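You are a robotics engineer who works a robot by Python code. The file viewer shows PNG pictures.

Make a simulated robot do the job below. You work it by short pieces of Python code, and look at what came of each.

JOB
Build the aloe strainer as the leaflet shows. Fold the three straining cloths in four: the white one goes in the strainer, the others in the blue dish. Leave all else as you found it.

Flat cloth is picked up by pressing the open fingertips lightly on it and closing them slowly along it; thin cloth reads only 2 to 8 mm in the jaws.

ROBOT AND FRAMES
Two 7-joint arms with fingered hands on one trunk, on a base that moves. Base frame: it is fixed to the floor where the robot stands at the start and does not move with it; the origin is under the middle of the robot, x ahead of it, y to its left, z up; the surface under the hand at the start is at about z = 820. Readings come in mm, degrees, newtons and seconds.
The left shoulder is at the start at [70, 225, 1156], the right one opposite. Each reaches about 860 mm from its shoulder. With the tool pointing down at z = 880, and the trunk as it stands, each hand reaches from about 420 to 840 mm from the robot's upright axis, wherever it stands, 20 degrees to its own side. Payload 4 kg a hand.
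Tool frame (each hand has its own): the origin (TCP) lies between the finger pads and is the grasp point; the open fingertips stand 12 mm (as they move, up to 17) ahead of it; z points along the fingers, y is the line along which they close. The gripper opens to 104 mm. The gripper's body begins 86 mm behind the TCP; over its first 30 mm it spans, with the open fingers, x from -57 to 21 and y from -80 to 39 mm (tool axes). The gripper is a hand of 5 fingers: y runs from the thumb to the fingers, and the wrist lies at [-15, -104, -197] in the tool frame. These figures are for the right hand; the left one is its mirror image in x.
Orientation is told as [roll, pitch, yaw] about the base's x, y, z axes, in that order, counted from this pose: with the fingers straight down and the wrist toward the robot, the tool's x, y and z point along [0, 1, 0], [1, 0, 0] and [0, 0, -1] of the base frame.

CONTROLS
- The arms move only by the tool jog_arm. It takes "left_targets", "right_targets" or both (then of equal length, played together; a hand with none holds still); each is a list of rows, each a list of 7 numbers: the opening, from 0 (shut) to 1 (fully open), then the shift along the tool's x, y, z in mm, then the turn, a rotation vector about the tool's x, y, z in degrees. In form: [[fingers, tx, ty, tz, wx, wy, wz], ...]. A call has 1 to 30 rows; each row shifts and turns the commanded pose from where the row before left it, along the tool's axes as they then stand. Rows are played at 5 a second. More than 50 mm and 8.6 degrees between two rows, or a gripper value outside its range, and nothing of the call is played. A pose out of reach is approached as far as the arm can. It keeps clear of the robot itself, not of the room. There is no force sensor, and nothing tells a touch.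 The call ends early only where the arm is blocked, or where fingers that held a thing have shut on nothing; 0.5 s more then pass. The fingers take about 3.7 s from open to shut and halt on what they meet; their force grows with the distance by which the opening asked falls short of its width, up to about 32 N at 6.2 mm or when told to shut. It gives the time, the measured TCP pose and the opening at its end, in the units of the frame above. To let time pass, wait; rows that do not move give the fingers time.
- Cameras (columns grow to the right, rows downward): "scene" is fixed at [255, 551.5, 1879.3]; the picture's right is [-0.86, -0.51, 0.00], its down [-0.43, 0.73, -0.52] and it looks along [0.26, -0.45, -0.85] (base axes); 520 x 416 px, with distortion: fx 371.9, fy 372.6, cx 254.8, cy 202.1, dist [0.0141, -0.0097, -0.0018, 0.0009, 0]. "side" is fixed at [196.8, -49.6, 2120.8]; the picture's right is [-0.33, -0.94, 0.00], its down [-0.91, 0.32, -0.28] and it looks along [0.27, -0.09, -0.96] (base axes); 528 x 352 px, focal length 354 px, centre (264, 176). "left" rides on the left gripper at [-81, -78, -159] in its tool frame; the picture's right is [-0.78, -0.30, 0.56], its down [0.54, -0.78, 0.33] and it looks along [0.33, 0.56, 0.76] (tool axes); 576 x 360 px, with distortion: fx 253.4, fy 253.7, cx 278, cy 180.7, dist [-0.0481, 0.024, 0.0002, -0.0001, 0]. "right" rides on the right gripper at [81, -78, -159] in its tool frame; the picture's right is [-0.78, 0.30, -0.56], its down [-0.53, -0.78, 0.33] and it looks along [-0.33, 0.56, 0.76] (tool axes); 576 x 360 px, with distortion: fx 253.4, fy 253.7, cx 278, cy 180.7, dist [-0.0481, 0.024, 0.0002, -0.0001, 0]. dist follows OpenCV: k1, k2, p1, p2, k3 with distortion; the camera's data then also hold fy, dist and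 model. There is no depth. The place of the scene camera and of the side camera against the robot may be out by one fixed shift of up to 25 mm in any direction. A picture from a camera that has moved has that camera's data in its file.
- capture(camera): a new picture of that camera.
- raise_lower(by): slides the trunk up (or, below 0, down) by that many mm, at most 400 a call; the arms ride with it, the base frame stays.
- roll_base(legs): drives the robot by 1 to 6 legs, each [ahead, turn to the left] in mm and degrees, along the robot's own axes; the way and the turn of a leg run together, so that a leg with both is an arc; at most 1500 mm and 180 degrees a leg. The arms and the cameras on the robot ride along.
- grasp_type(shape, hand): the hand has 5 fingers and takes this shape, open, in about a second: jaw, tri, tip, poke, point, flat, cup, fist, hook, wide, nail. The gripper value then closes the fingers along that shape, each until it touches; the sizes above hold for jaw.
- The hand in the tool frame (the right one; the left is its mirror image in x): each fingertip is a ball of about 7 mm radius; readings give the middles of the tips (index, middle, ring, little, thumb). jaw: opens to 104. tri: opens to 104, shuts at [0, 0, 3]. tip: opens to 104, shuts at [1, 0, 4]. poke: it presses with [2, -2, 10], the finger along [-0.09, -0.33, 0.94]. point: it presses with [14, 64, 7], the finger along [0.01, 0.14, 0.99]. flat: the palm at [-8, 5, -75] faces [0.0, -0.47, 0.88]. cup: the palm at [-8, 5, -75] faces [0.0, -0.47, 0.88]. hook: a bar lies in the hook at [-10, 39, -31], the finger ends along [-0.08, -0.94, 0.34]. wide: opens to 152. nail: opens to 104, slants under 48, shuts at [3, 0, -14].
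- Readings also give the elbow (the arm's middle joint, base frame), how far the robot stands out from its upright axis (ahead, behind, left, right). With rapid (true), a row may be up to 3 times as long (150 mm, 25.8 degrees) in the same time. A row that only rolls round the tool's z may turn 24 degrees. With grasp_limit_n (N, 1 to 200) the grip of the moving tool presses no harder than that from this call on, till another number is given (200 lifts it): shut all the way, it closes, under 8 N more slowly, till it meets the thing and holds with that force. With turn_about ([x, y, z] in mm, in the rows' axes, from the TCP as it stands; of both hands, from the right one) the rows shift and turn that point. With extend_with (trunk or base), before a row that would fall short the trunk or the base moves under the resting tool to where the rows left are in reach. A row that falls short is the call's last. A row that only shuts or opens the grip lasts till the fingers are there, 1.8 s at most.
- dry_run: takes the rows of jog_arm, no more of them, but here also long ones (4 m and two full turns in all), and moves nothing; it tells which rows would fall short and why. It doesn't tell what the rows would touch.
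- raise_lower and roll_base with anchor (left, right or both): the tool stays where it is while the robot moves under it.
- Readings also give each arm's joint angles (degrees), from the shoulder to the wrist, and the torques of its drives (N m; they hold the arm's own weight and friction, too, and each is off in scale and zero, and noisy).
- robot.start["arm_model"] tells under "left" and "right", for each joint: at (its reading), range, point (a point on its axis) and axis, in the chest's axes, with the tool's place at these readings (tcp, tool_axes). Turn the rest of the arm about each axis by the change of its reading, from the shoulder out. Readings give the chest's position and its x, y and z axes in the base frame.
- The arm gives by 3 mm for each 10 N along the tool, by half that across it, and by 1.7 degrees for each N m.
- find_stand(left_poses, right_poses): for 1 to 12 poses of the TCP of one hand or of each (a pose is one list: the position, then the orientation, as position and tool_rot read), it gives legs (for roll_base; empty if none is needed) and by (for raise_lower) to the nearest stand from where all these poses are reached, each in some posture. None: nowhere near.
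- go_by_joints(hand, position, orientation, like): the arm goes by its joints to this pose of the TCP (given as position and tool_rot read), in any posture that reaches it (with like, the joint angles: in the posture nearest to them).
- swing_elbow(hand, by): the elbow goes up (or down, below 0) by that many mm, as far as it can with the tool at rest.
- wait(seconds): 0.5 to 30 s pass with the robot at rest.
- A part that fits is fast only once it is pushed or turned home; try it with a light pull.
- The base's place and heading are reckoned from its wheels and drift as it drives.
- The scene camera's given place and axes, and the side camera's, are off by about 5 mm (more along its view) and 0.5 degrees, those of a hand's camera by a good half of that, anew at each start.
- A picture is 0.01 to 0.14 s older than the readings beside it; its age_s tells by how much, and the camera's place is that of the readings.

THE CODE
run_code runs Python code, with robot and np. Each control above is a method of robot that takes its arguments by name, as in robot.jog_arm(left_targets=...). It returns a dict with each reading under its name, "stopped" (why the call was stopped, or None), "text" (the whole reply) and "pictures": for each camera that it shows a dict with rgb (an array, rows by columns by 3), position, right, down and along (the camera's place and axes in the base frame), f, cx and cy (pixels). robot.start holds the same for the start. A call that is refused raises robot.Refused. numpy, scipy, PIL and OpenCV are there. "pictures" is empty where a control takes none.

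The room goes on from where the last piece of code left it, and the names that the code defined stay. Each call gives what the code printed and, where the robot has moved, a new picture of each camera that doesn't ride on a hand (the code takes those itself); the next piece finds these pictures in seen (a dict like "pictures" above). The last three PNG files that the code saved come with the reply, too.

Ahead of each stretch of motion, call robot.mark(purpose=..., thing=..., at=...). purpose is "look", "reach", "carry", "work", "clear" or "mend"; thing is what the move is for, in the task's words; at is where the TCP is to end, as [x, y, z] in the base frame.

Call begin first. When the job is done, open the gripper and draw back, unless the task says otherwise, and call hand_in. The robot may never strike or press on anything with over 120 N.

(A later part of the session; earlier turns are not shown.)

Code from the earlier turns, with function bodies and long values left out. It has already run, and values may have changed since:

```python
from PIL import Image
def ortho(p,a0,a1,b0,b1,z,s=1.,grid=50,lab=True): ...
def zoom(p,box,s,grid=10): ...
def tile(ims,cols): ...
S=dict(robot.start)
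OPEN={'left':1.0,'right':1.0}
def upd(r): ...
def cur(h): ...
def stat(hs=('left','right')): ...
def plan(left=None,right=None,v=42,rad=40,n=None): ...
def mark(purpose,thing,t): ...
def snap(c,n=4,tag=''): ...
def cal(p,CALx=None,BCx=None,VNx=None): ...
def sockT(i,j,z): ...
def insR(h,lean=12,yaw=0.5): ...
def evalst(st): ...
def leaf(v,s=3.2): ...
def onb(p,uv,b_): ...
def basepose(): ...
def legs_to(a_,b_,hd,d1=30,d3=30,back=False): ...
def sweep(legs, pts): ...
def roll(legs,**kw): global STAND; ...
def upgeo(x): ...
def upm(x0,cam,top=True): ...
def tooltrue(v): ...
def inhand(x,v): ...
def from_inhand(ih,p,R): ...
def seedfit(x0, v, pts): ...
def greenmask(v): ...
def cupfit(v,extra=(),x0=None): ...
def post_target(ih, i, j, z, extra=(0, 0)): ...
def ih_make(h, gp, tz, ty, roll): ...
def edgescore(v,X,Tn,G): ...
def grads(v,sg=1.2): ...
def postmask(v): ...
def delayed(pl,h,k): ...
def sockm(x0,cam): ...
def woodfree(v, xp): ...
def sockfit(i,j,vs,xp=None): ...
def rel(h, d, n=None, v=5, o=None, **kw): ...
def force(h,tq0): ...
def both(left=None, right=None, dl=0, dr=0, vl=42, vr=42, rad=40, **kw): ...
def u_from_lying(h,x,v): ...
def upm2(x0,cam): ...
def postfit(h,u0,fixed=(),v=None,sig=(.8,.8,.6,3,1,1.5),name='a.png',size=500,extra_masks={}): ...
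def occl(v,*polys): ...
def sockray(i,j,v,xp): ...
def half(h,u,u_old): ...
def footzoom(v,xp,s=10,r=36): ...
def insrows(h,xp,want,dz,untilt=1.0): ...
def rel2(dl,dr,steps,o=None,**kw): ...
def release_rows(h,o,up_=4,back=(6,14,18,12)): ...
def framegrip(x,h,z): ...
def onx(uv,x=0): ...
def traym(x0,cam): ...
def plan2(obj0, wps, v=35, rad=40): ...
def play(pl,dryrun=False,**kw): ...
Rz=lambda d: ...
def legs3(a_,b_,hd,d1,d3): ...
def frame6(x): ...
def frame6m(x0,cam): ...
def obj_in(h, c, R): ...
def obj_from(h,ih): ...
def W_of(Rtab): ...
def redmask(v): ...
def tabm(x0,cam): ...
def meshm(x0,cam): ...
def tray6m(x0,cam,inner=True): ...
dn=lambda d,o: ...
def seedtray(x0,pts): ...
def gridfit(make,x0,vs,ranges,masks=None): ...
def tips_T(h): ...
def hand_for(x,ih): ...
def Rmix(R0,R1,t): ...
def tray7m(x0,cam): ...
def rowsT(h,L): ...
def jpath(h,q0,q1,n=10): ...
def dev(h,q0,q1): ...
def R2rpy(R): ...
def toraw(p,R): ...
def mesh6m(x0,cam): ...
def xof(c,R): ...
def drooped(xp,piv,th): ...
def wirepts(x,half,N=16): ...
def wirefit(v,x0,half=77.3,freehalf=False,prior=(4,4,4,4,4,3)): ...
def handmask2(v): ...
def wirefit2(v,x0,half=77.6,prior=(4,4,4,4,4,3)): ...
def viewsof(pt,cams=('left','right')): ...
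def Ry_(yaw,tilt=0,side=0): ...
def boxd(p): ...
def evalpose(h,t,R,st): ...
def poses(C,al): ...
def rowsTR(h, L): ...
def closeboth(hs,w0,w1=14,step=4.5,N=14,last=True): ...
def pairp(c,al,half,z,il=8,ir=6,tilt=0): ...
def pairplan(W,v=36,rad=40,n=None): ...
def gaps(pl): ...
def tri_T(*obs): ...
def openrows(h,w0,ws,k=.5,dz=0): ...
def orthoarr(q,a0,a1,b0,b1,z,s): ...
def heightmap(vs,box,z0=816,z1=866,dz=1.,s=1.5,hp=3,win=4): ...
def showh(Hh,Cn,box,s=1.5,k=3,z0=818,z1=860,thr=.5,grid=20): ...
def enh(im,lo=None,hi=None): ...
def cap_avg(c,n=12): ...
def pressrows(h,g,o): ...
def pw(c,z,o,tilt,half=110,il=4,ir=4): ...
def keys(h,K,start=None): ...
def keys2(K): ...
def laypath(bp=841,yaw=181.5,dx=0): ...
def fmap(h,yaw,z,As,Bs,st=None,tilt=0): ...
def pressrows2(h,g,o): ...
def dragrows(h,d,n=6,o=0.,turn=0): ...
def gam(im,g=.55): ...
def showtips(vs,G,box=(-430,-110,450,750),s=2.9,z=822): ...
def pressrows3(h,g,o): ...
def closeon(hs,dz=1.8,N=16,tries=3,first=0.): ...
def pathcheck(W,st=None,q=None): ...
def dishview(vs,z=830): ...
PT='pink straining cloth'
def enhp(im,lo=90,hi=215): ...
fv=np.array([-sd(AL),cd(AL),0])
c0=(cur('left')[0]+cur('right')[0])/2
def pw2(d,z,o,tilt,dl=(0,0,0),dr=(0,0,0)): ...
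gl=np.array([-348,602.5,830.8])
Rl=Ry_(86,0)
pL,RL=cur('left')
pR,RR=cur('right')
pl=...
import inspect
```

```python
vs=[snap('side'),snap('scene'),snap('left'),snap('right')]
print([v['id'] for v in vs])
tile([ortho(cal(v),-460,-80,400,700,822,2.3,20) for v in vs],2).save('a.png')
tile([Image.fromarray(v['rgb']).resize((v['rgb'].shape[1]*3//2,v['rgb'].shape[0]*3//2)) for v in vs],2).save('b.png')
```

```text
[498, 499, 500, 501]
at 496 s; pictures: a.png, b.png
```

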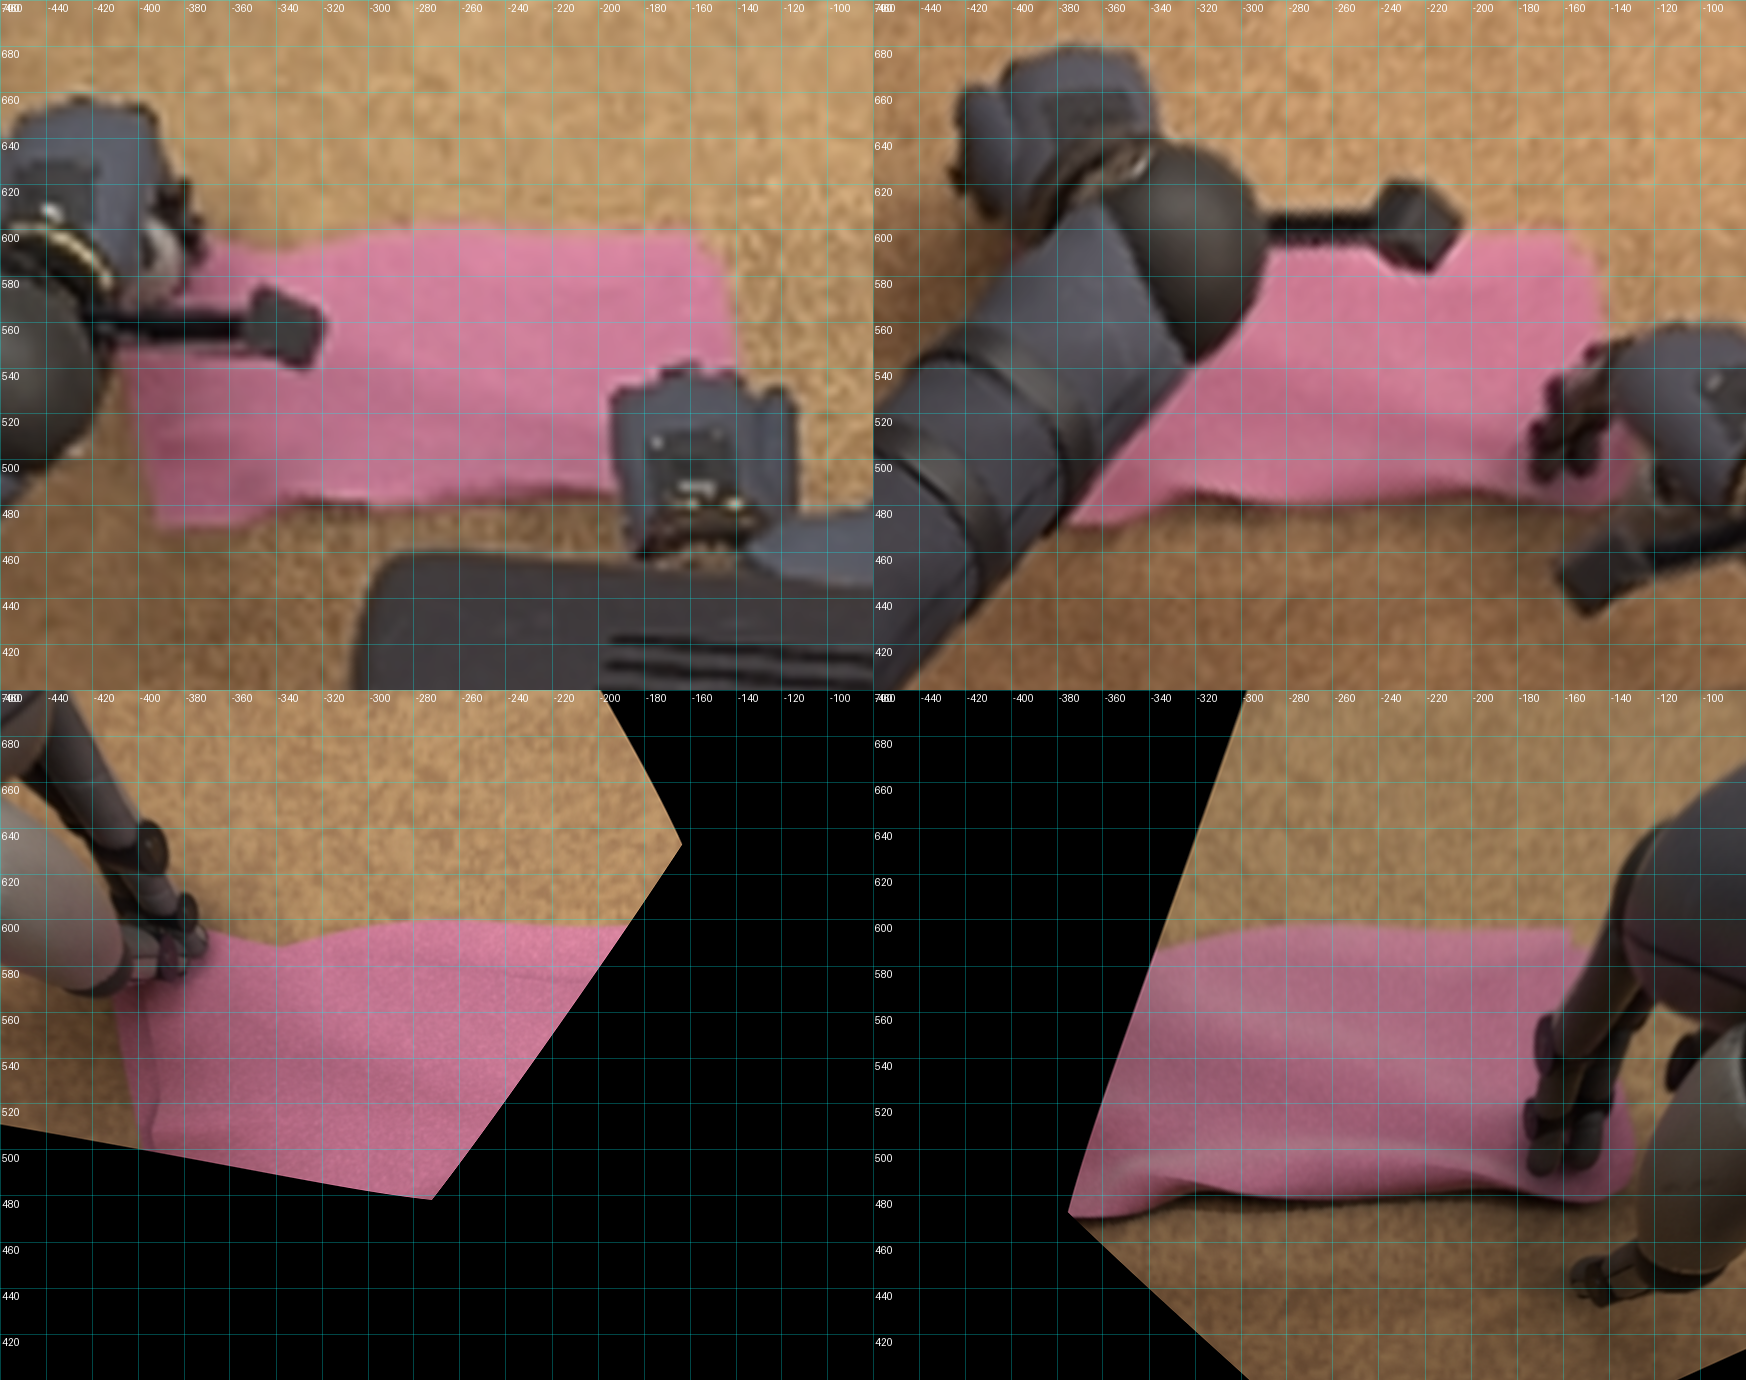

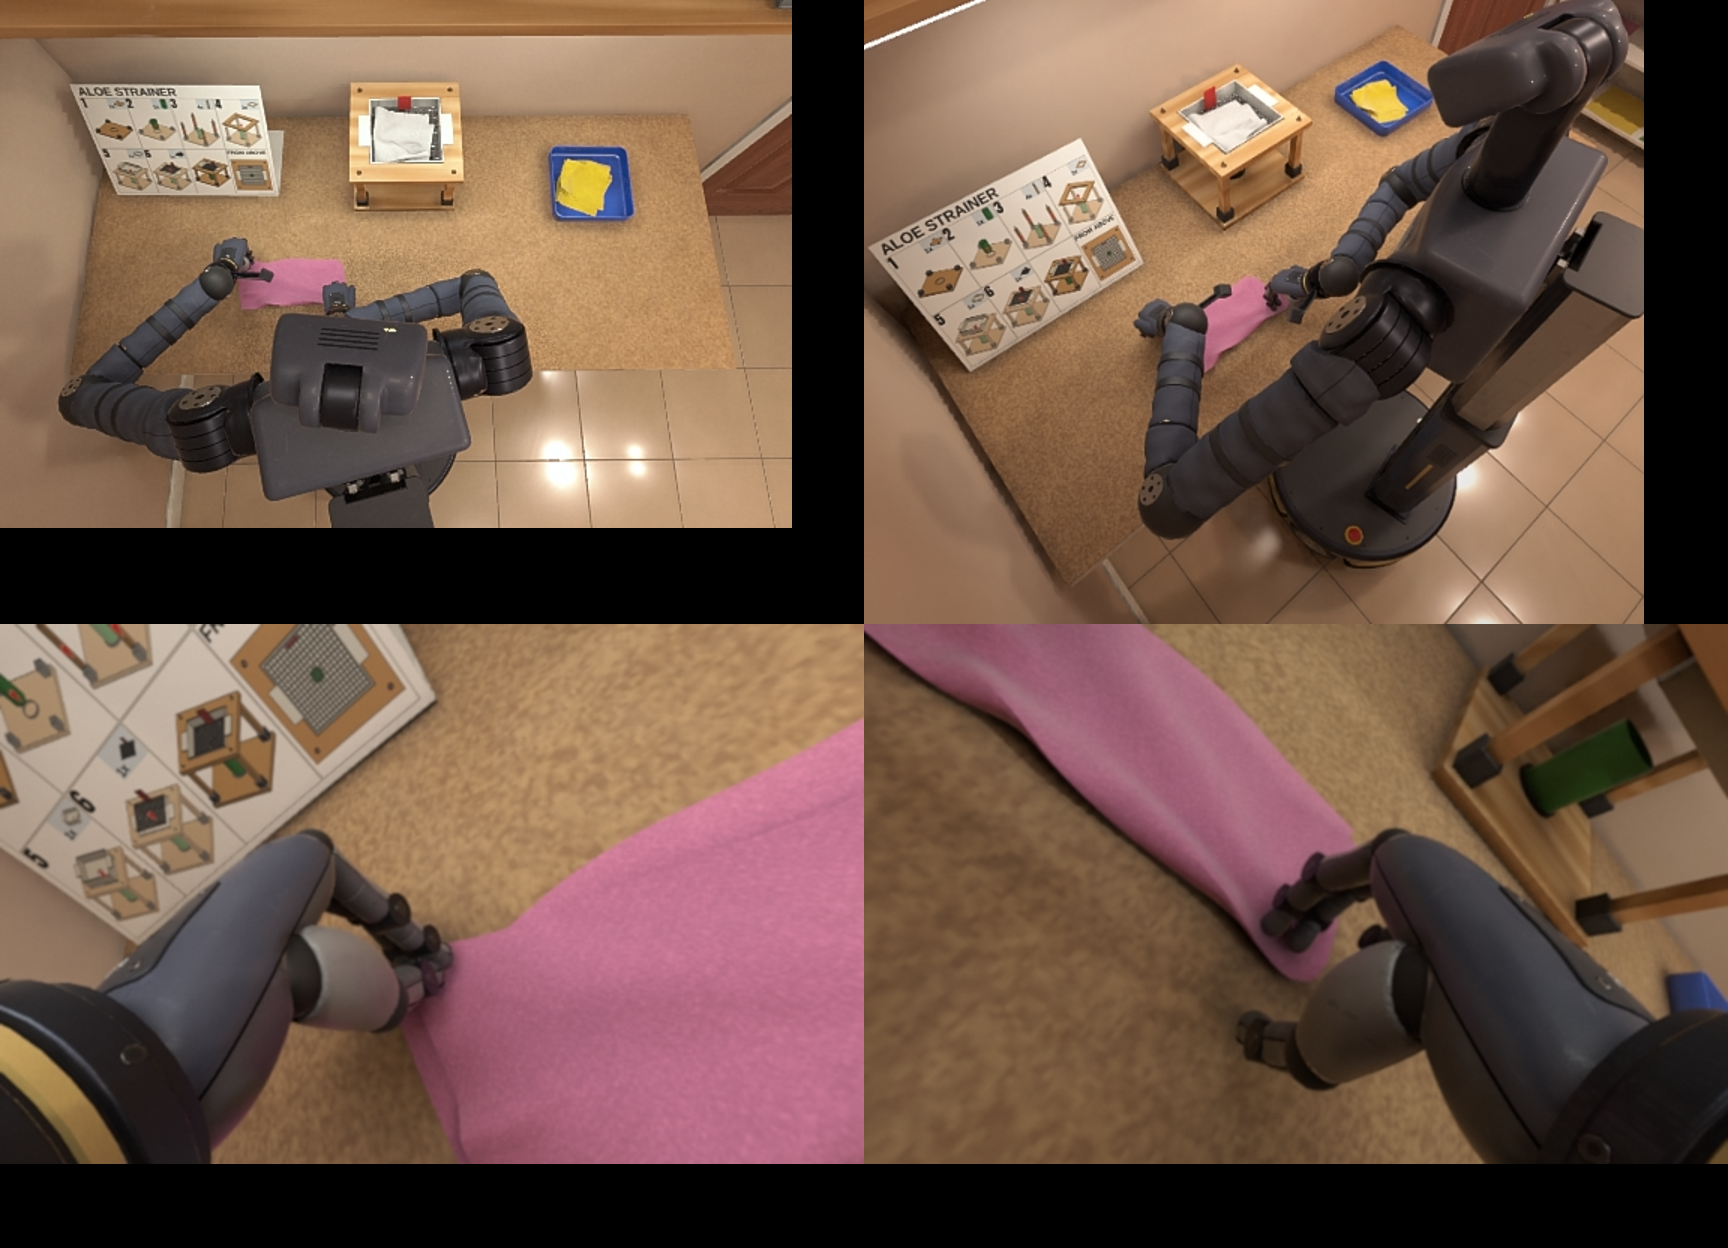

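```python
pl_,Rl=cur('left'); pr_,Rr=cur('right')
Rg=Ry_(187,.9)
pl=plan(left=[(pl_+[0,0,22],Rl,.05),(np.array([-410,560,895.]),Ry_(88),.2),(np.array([-450,520,930.]),Ry_(82),.3)],
        right=[(pr_+[0,0,26],Rr,OPEN['right']),(np.array([-205,485,880.]),Ry_(143),.55),(np.array([-262,497,864.]),Rg,72/104)],v=28,rad=15)
ok=play(pl,True)
print(ok)
```

```text
21 every row is in reach
left track: max err 0.0 min margin 16 q end [ 29  82 -54 128  47 -42  36] elbow end [-621.  157. 1217.] min elbow z 1098
right track: max err 0.0 min margin 5 q end [ 49  16 -84 105  48 -56   3] elbow end [ 151.  561. 1051.] min elbow z 957
True
at 496 s; pictures: scene, side
```

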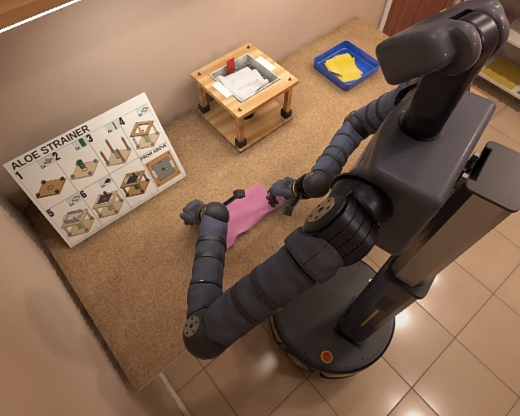

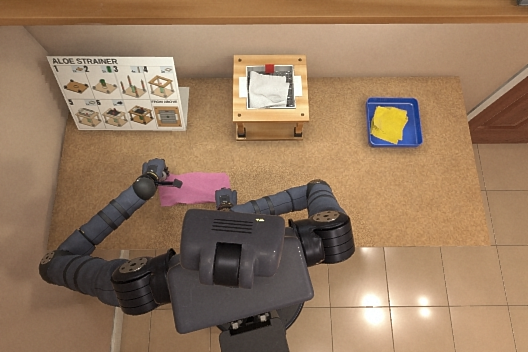

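```python
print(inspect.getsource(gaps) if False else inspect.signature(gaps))
try:
    print(gaps(pl))
except Exception as e: print('err',e)
```

```text
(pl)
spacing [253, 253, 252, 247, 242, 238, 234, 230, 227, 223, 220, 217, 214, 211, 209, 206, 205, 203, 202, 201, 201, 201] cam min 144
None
at 496 s; pictures: none, as the robot has not moved
```

```python
mark('reach',PT,[-262,497,864])
r=play(pl); print(r['stopped'])
tq0=np.array(S['right_joint torques'])
vs=[snap('side'),snap('scene'),snap('left'),snap('right')]
print([v['id'] for v in vs])
showtips(vs,{'right':np.array([-262,497,831.])},box=(-450,-90,410,660),s=2.4,z=823).save('a.png')
tile([Image.fromarray(v['rgb']).resize((v['rgb'].shape[1]*3//2,v['rgb'].shape[0]*3//2)) for v in vs[2:]],2).save('b.png')
```

```text
left at [-451.   520.2  929.6] off [-1.   0.2 -0.4] ang 0.1 w 29.9 q [36, 83, -62, 128, 46, -41, 37] elb [-621.0, 160.0, 1223.0]
right at [-261.6  496.9  861.4] off [ 0.4 -0.1 -2.6] ang 0.5 w 72.0 q [63, 16, -99, 105, 51, -45, 15] elb [143.0, 595.0, 1113.0]
None
[502, 503, 504, 505]
at 501 s; pictures: scene, side, a.png, b.png
```

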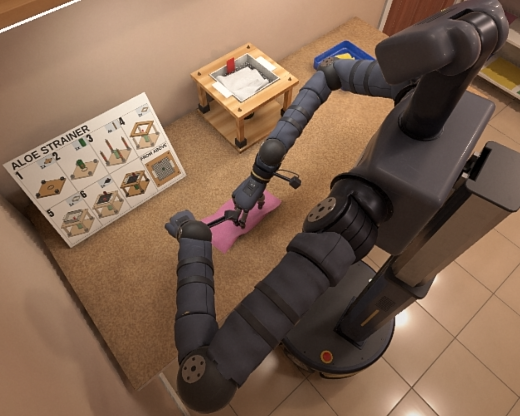

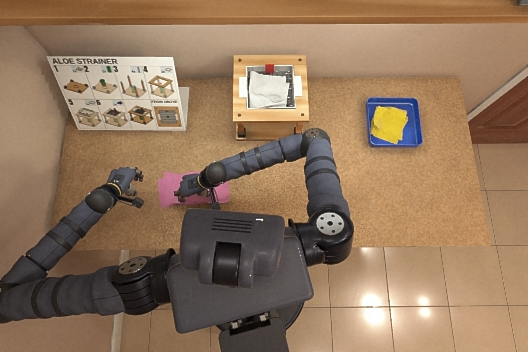

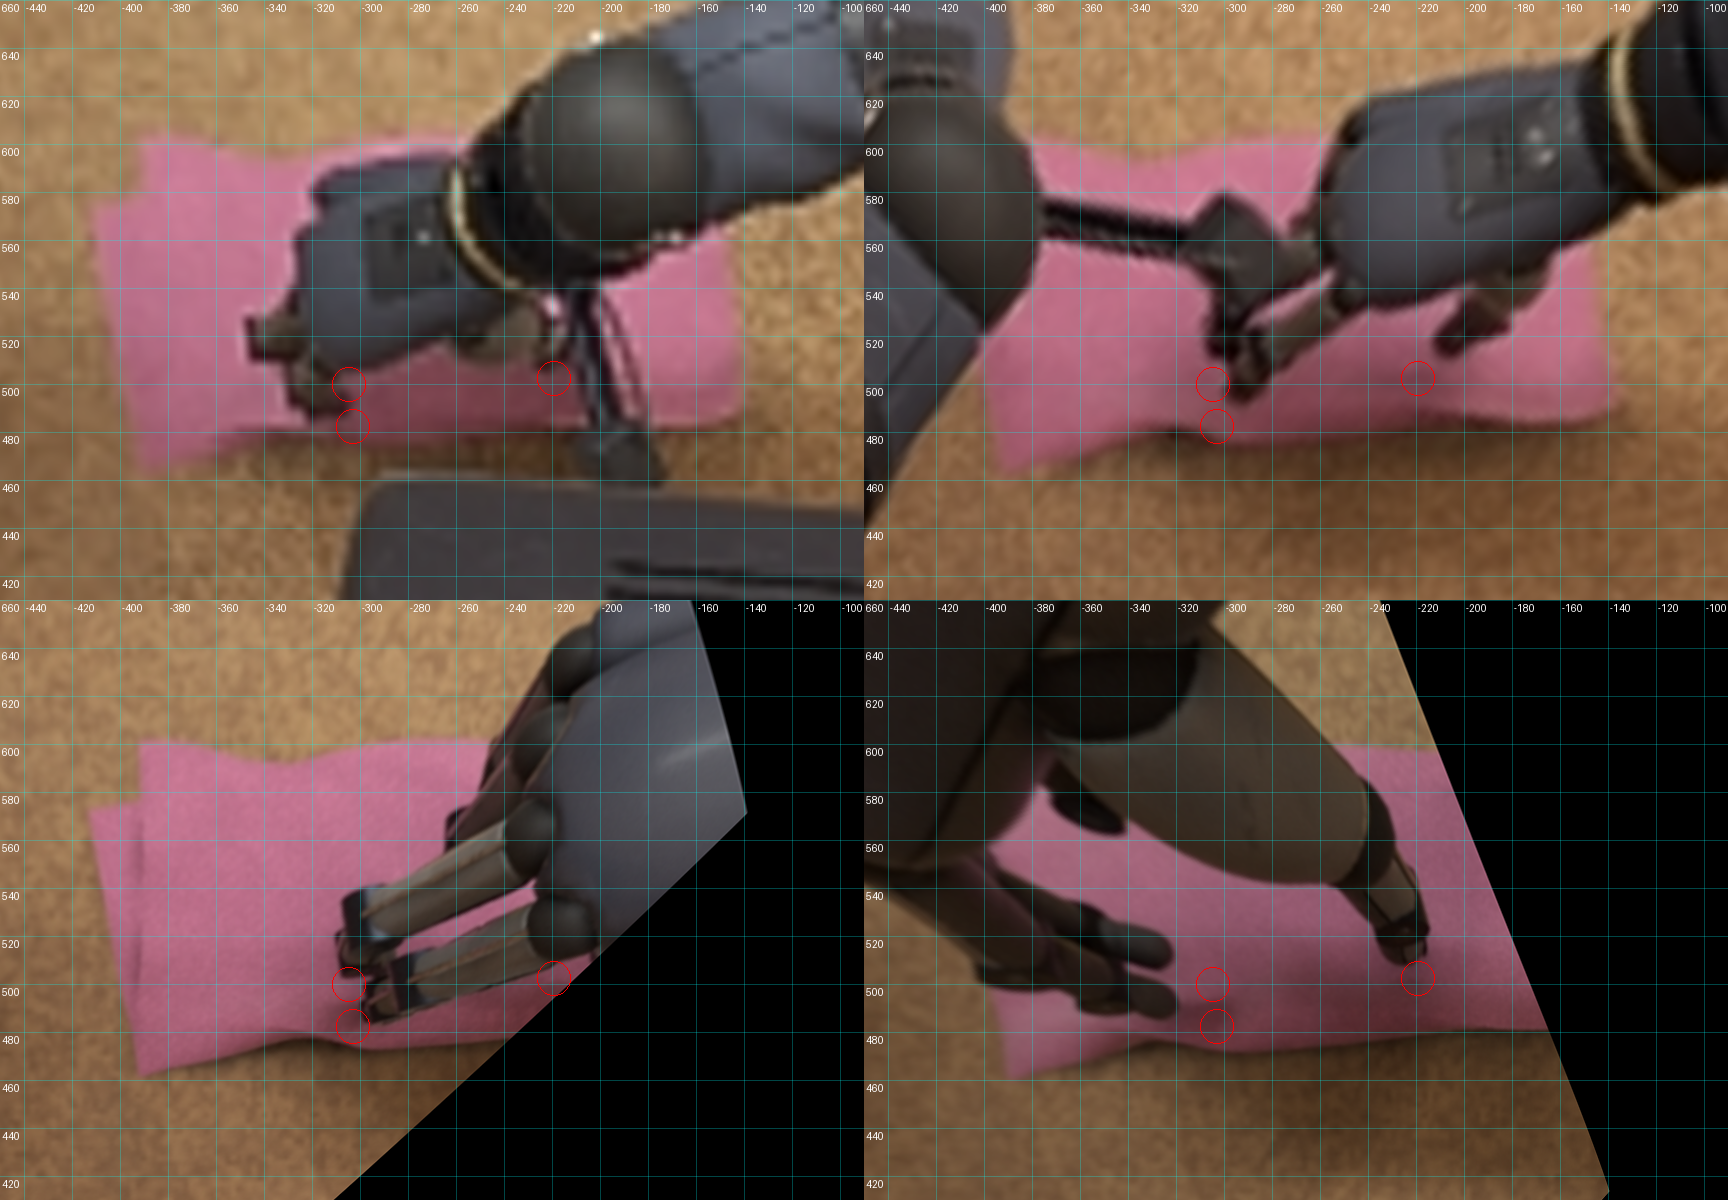

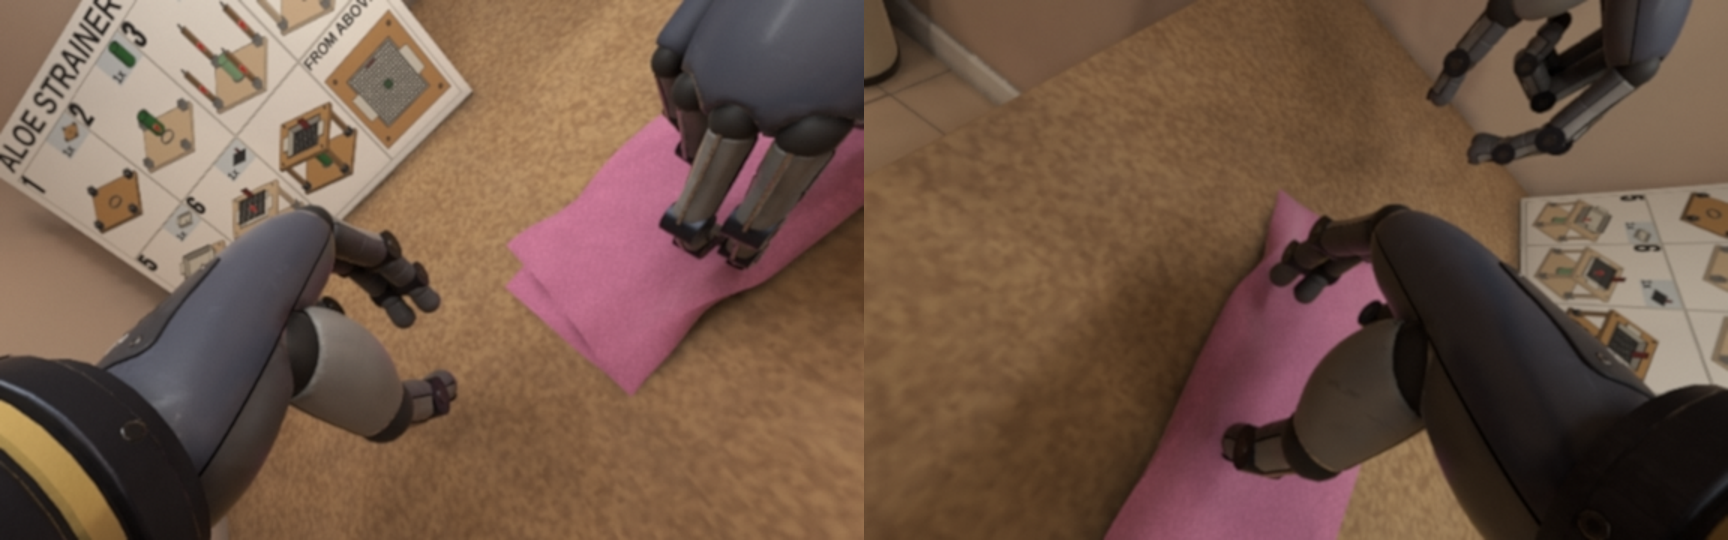

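```python
g=np.array([-267,496,830.9]); mark('reach',PT,g)
tq0=np.array(S['right_joint torques'])
r=upd(robot.jog_arm(right_targets=pressrows('right',g,72/104))); print(r['stopped']); stat(['right']); print('F',force('right',tq0))
vs=[snap('left'),snap('right')]
tile([Image.fromarray(v['rgb']).resize((v['rgb'].shape[1]*3//2,v['rgb'].shape[0]*3//2)) for v in vs],2).save('b.png')
```

```text
None
right T [-267.5  495.9  832.4] xyz [[0.124, -0.992, 0.007], [-0.992, -0.124, 0.012], [-0.011, -0.008, -1.0]] w 72.0 q [60, 14, -101, 100, 50, -42, 13] elb [137.0, 587.0, 1097.0]
t 501.8 chest [189.8, -2.5, 1263.3] base [190.3, -2.5, -5.8]
F [2.  0.6 4.6]
at 502 s; pictures: scene, side, b.png
```

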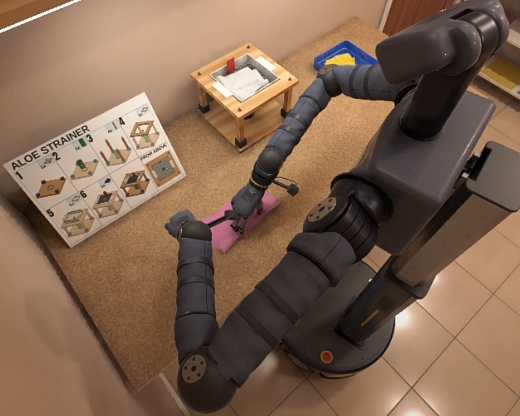

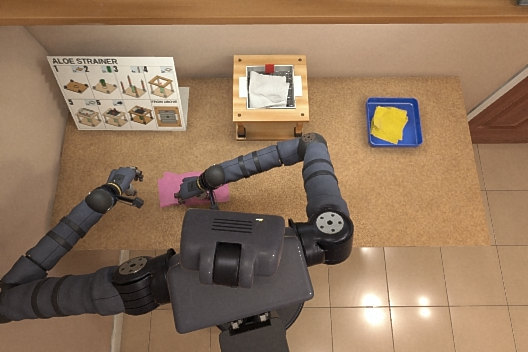

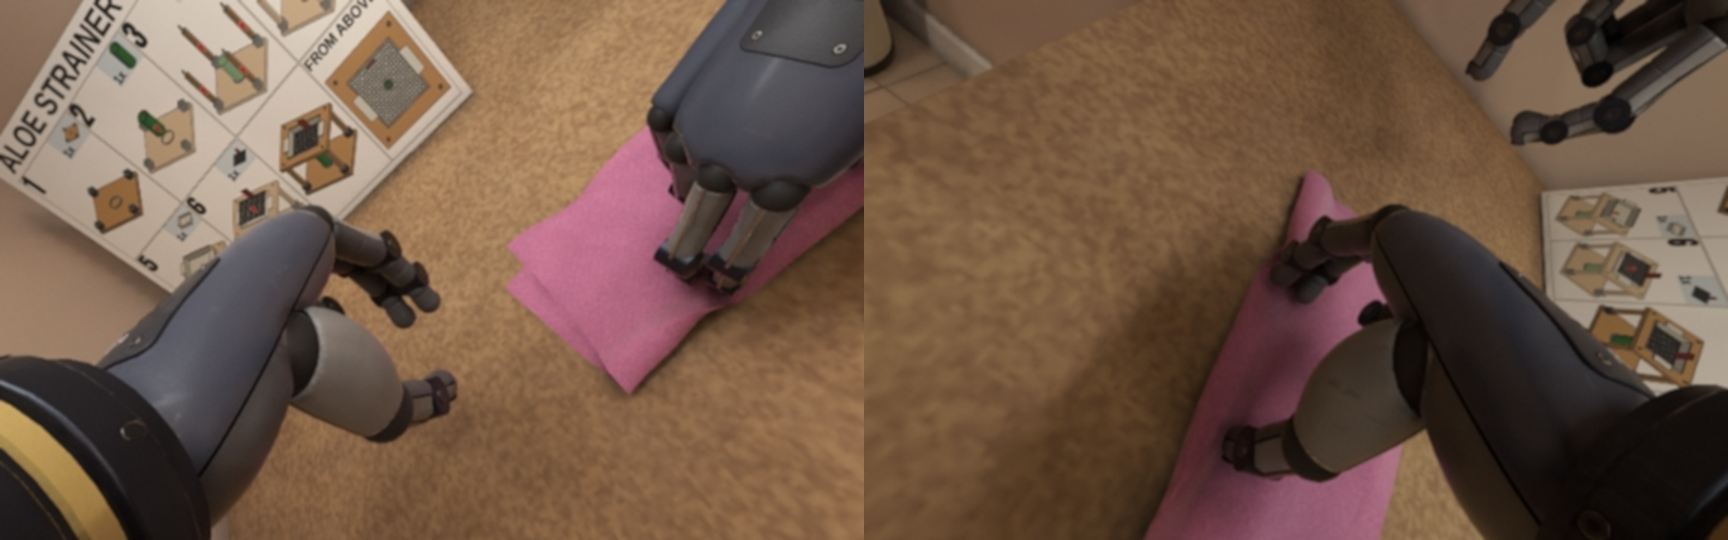

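```python
mark('work',PT,cur('right')[0])
r=upd(robot.jog_arm(right_targets=[[o/104,0,0,0,0,0,0] for o in (66,60,54,48,42)],grasp_limit_n=14)); OPEN['right']=42/104
print(r['stopped']); stat(['right']); print('F',force('right',tq0))
vs=[snap('left'),snap('right')]
tile([Image.fromarray(v['rgb']).resize((v['rgb'].shape[1]*3//2,v['rgb'].shape[0]*3//2)) for v in vs],2).save('b.png')
```

```text
None
right T [-267.   495.8  831.6] xyz [[0.122, -0.993, 0.007], [-0.992, -0.122, 0.012], [-0.011, -0.008, -1.0]] w 27.0 q [60, 14, -101, 100, 50, -42, 13] elb [137.0, 587.0, 1096.0]
t 504.3 chest [190.1, -2.6, 1263.2] base [190.3, -2.5, -5.8]
F [-1.7  0.   1.4]
at 505 s; pictures: scene, side, b.png
```

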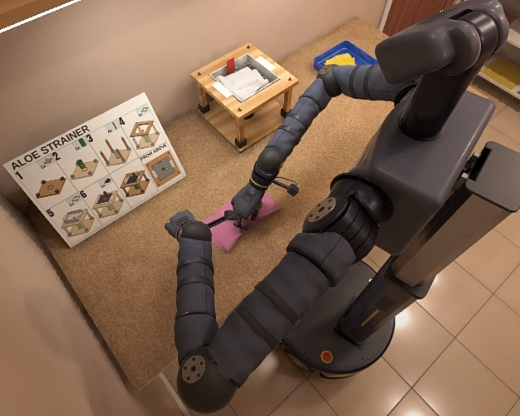

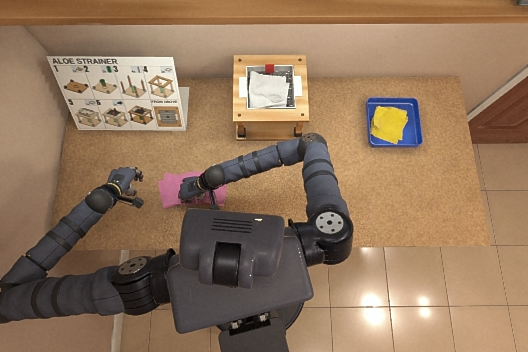

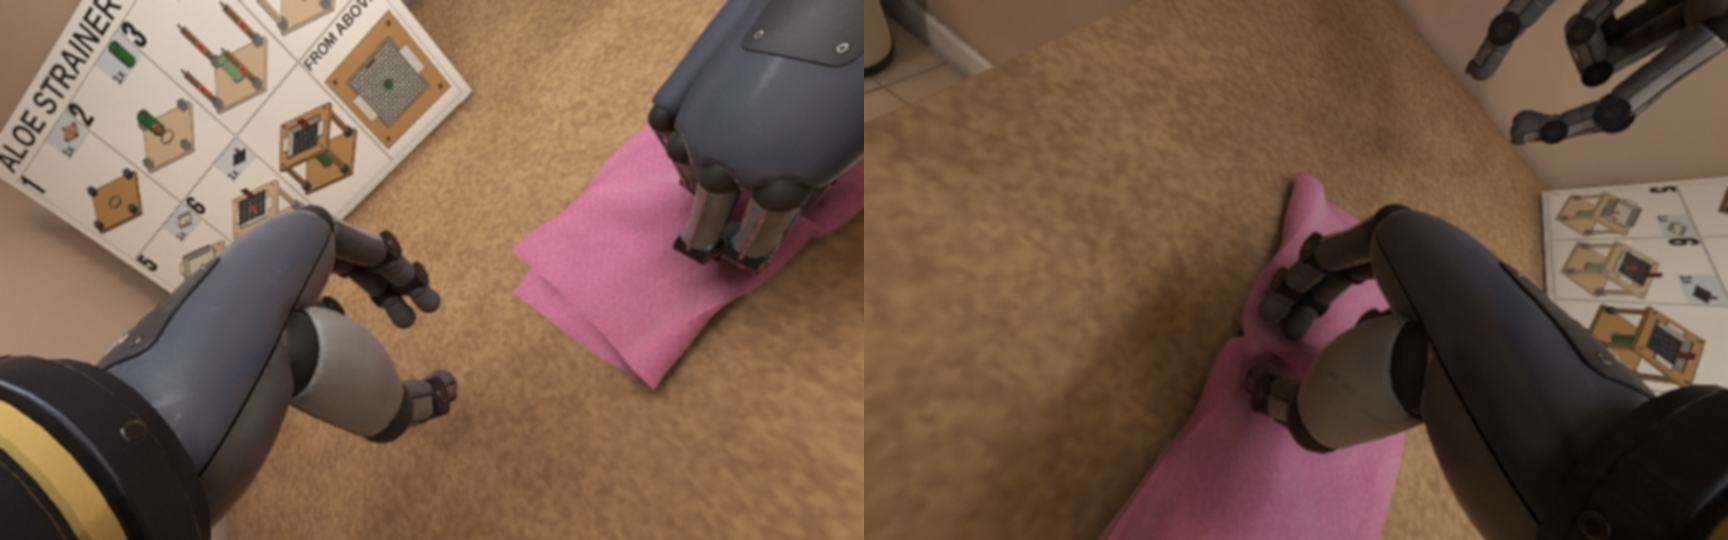

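```python
r=upd(robot.jog_arm(right_targets=[[o/104,0,0,0,0,0,0] for o in (20,10,0,0)],grasp_limit_n=14)); OPEN['right']=0
print(r['stopped']); stat(['right'])
if not r['stopped'] and S['right_width']>2.5:
    mark('work',PT,cur('right')[0]+[0,0,21])
    r=upd(robot.jog_arm(right_targets=rowsT('right',[(0,[0,0,5]),(0,[0,0,8]),(0,[0,0,8])]))); print(r['stopped']); stat(['right'])
vs=[snap('side'),snap('scene'),snap('left'),snap('right')]
print([v['id'] for v in vs])
tile([ortho(cal(v),-450,-90,410,660,823,2.4,20) for v in vs],2).save('a.png')
tile([Image.fromarray(v['rgb']).resize((v['rgb'].shape[1]*3//2,v['rgb'].shape[0]*3//2)) for v in vs[2:]],2).save('b.png')
```

```text
None
right T [-267.6  495.5  832.3] xyz [[0.124, -0.992, 0.007], [-0.992, -0.124, 0.014], [-0.013, -0.009, -1.0]] w 13.7 q [60, 14, -100, 100, 50, -42, 13] elb [137.0, 587.0, 1097.0]
t 506.1 chest [190.0, -2.2, 1263.2] base [190.3, -2.5, -5.8]
None
right T [-266.9  496.6  851.7] xyz [[0.122, -0.993, 0.007], [-0.992, -0.122, 0.01], [-0.01, -0.008, -1.0]] w 11.2 q [62, 15, -99, 103, 51, -44, 14] elb [138.0, 591.0, 1105.0]
t 507.1 chest [190.3, -2.4, 1263.1] base [190.3, -2.5, -5.8]
[510, 511, 512, 513]
at 507 s; pictures: scene, side, a.png, b.png
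```

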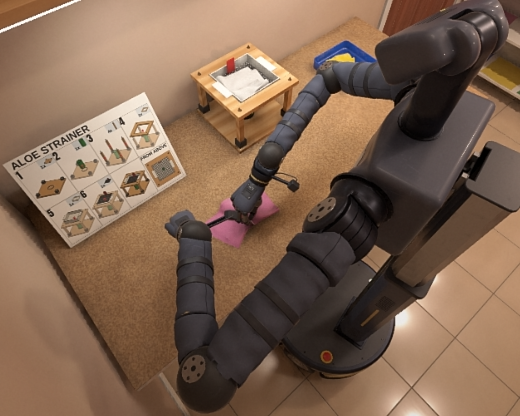

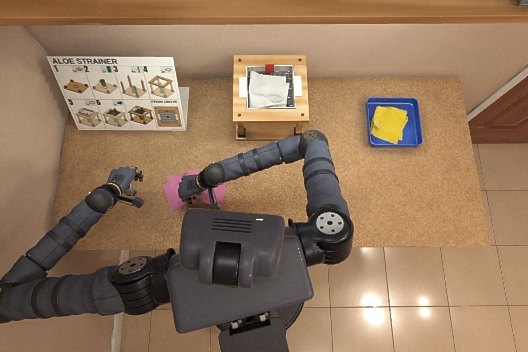

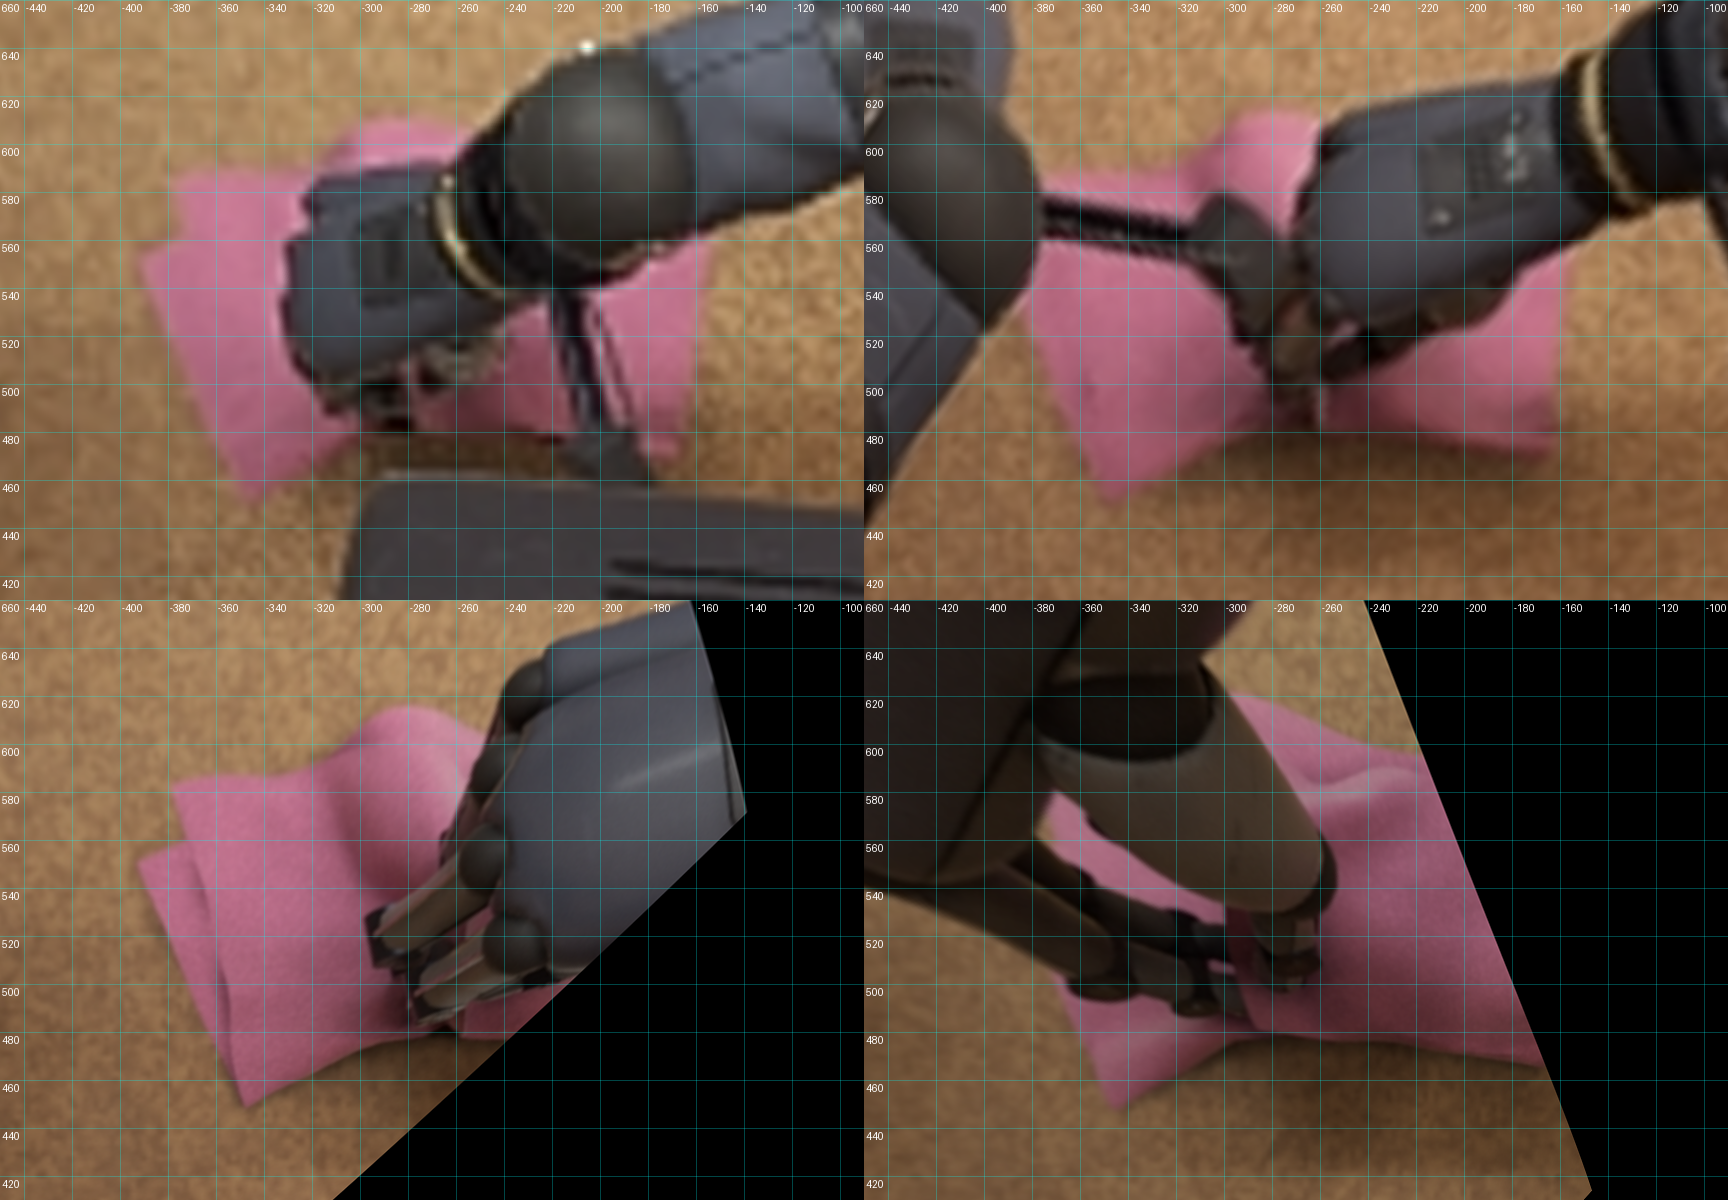

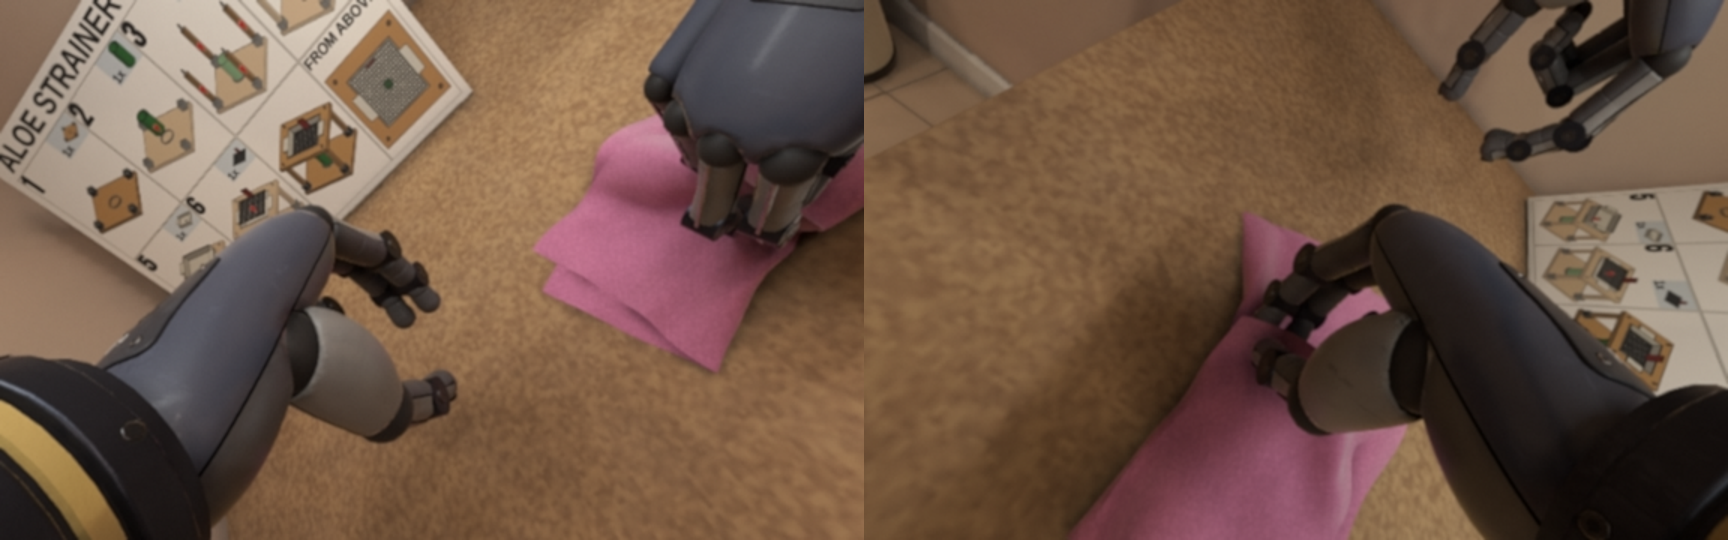

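```python
p=cur('right')[0]; g=np.array([-273,535,832.3]); mark('reach',PT,g)
d=g-p
L=[(0,[0,0,-5]),(0,[0,0,-5.5]),(54/104,[0,0,0]),(54/104,[d[0]*.3,d[1]*.3,0]),(54/104,[d[0]*.4,d[1]*.4,-1]),(54/104,[d[0]*.3,d[1]*.3,-2])]
r=upd(robot.jog_arm(right_targets=rowsT('right',L))); OPEN['right']=54/104; print(r['stopped']); stat(['right'])
vs=[snap('side'),snap('scene'),snap('left'),snap('right')]
print([v['id'] for v in vs])
showtips(vs,{'right':g},box=(-450,-90,410,660),s=2.4,z=826).save('a.png')
tile([Image.fromarray(v['rgb']).resize((v['rgb'].shape[1]*3//2,v['rgb'].shape[0]*3//2)) for v in vs[2:]],2).save('b.png')
```

```text
None
right T [-273.3  534.7  838.5] xyz [[0.124, -0.992, 0.009], [-0.992, -0.124, 0.01], [-0.009, -0.01, -1.0]] w 54.4 q [64, 14, -101, 95, 59, -39, 6] elb [133.0, 597.0, 1116.0]
t 509.6 chest [190.3, -2.3, 1263.2] base [190.3, -2.5, -5.8]
[514, 515, 516, 517]
at 510 s; pictures: scene, side, a.png, b.png
```

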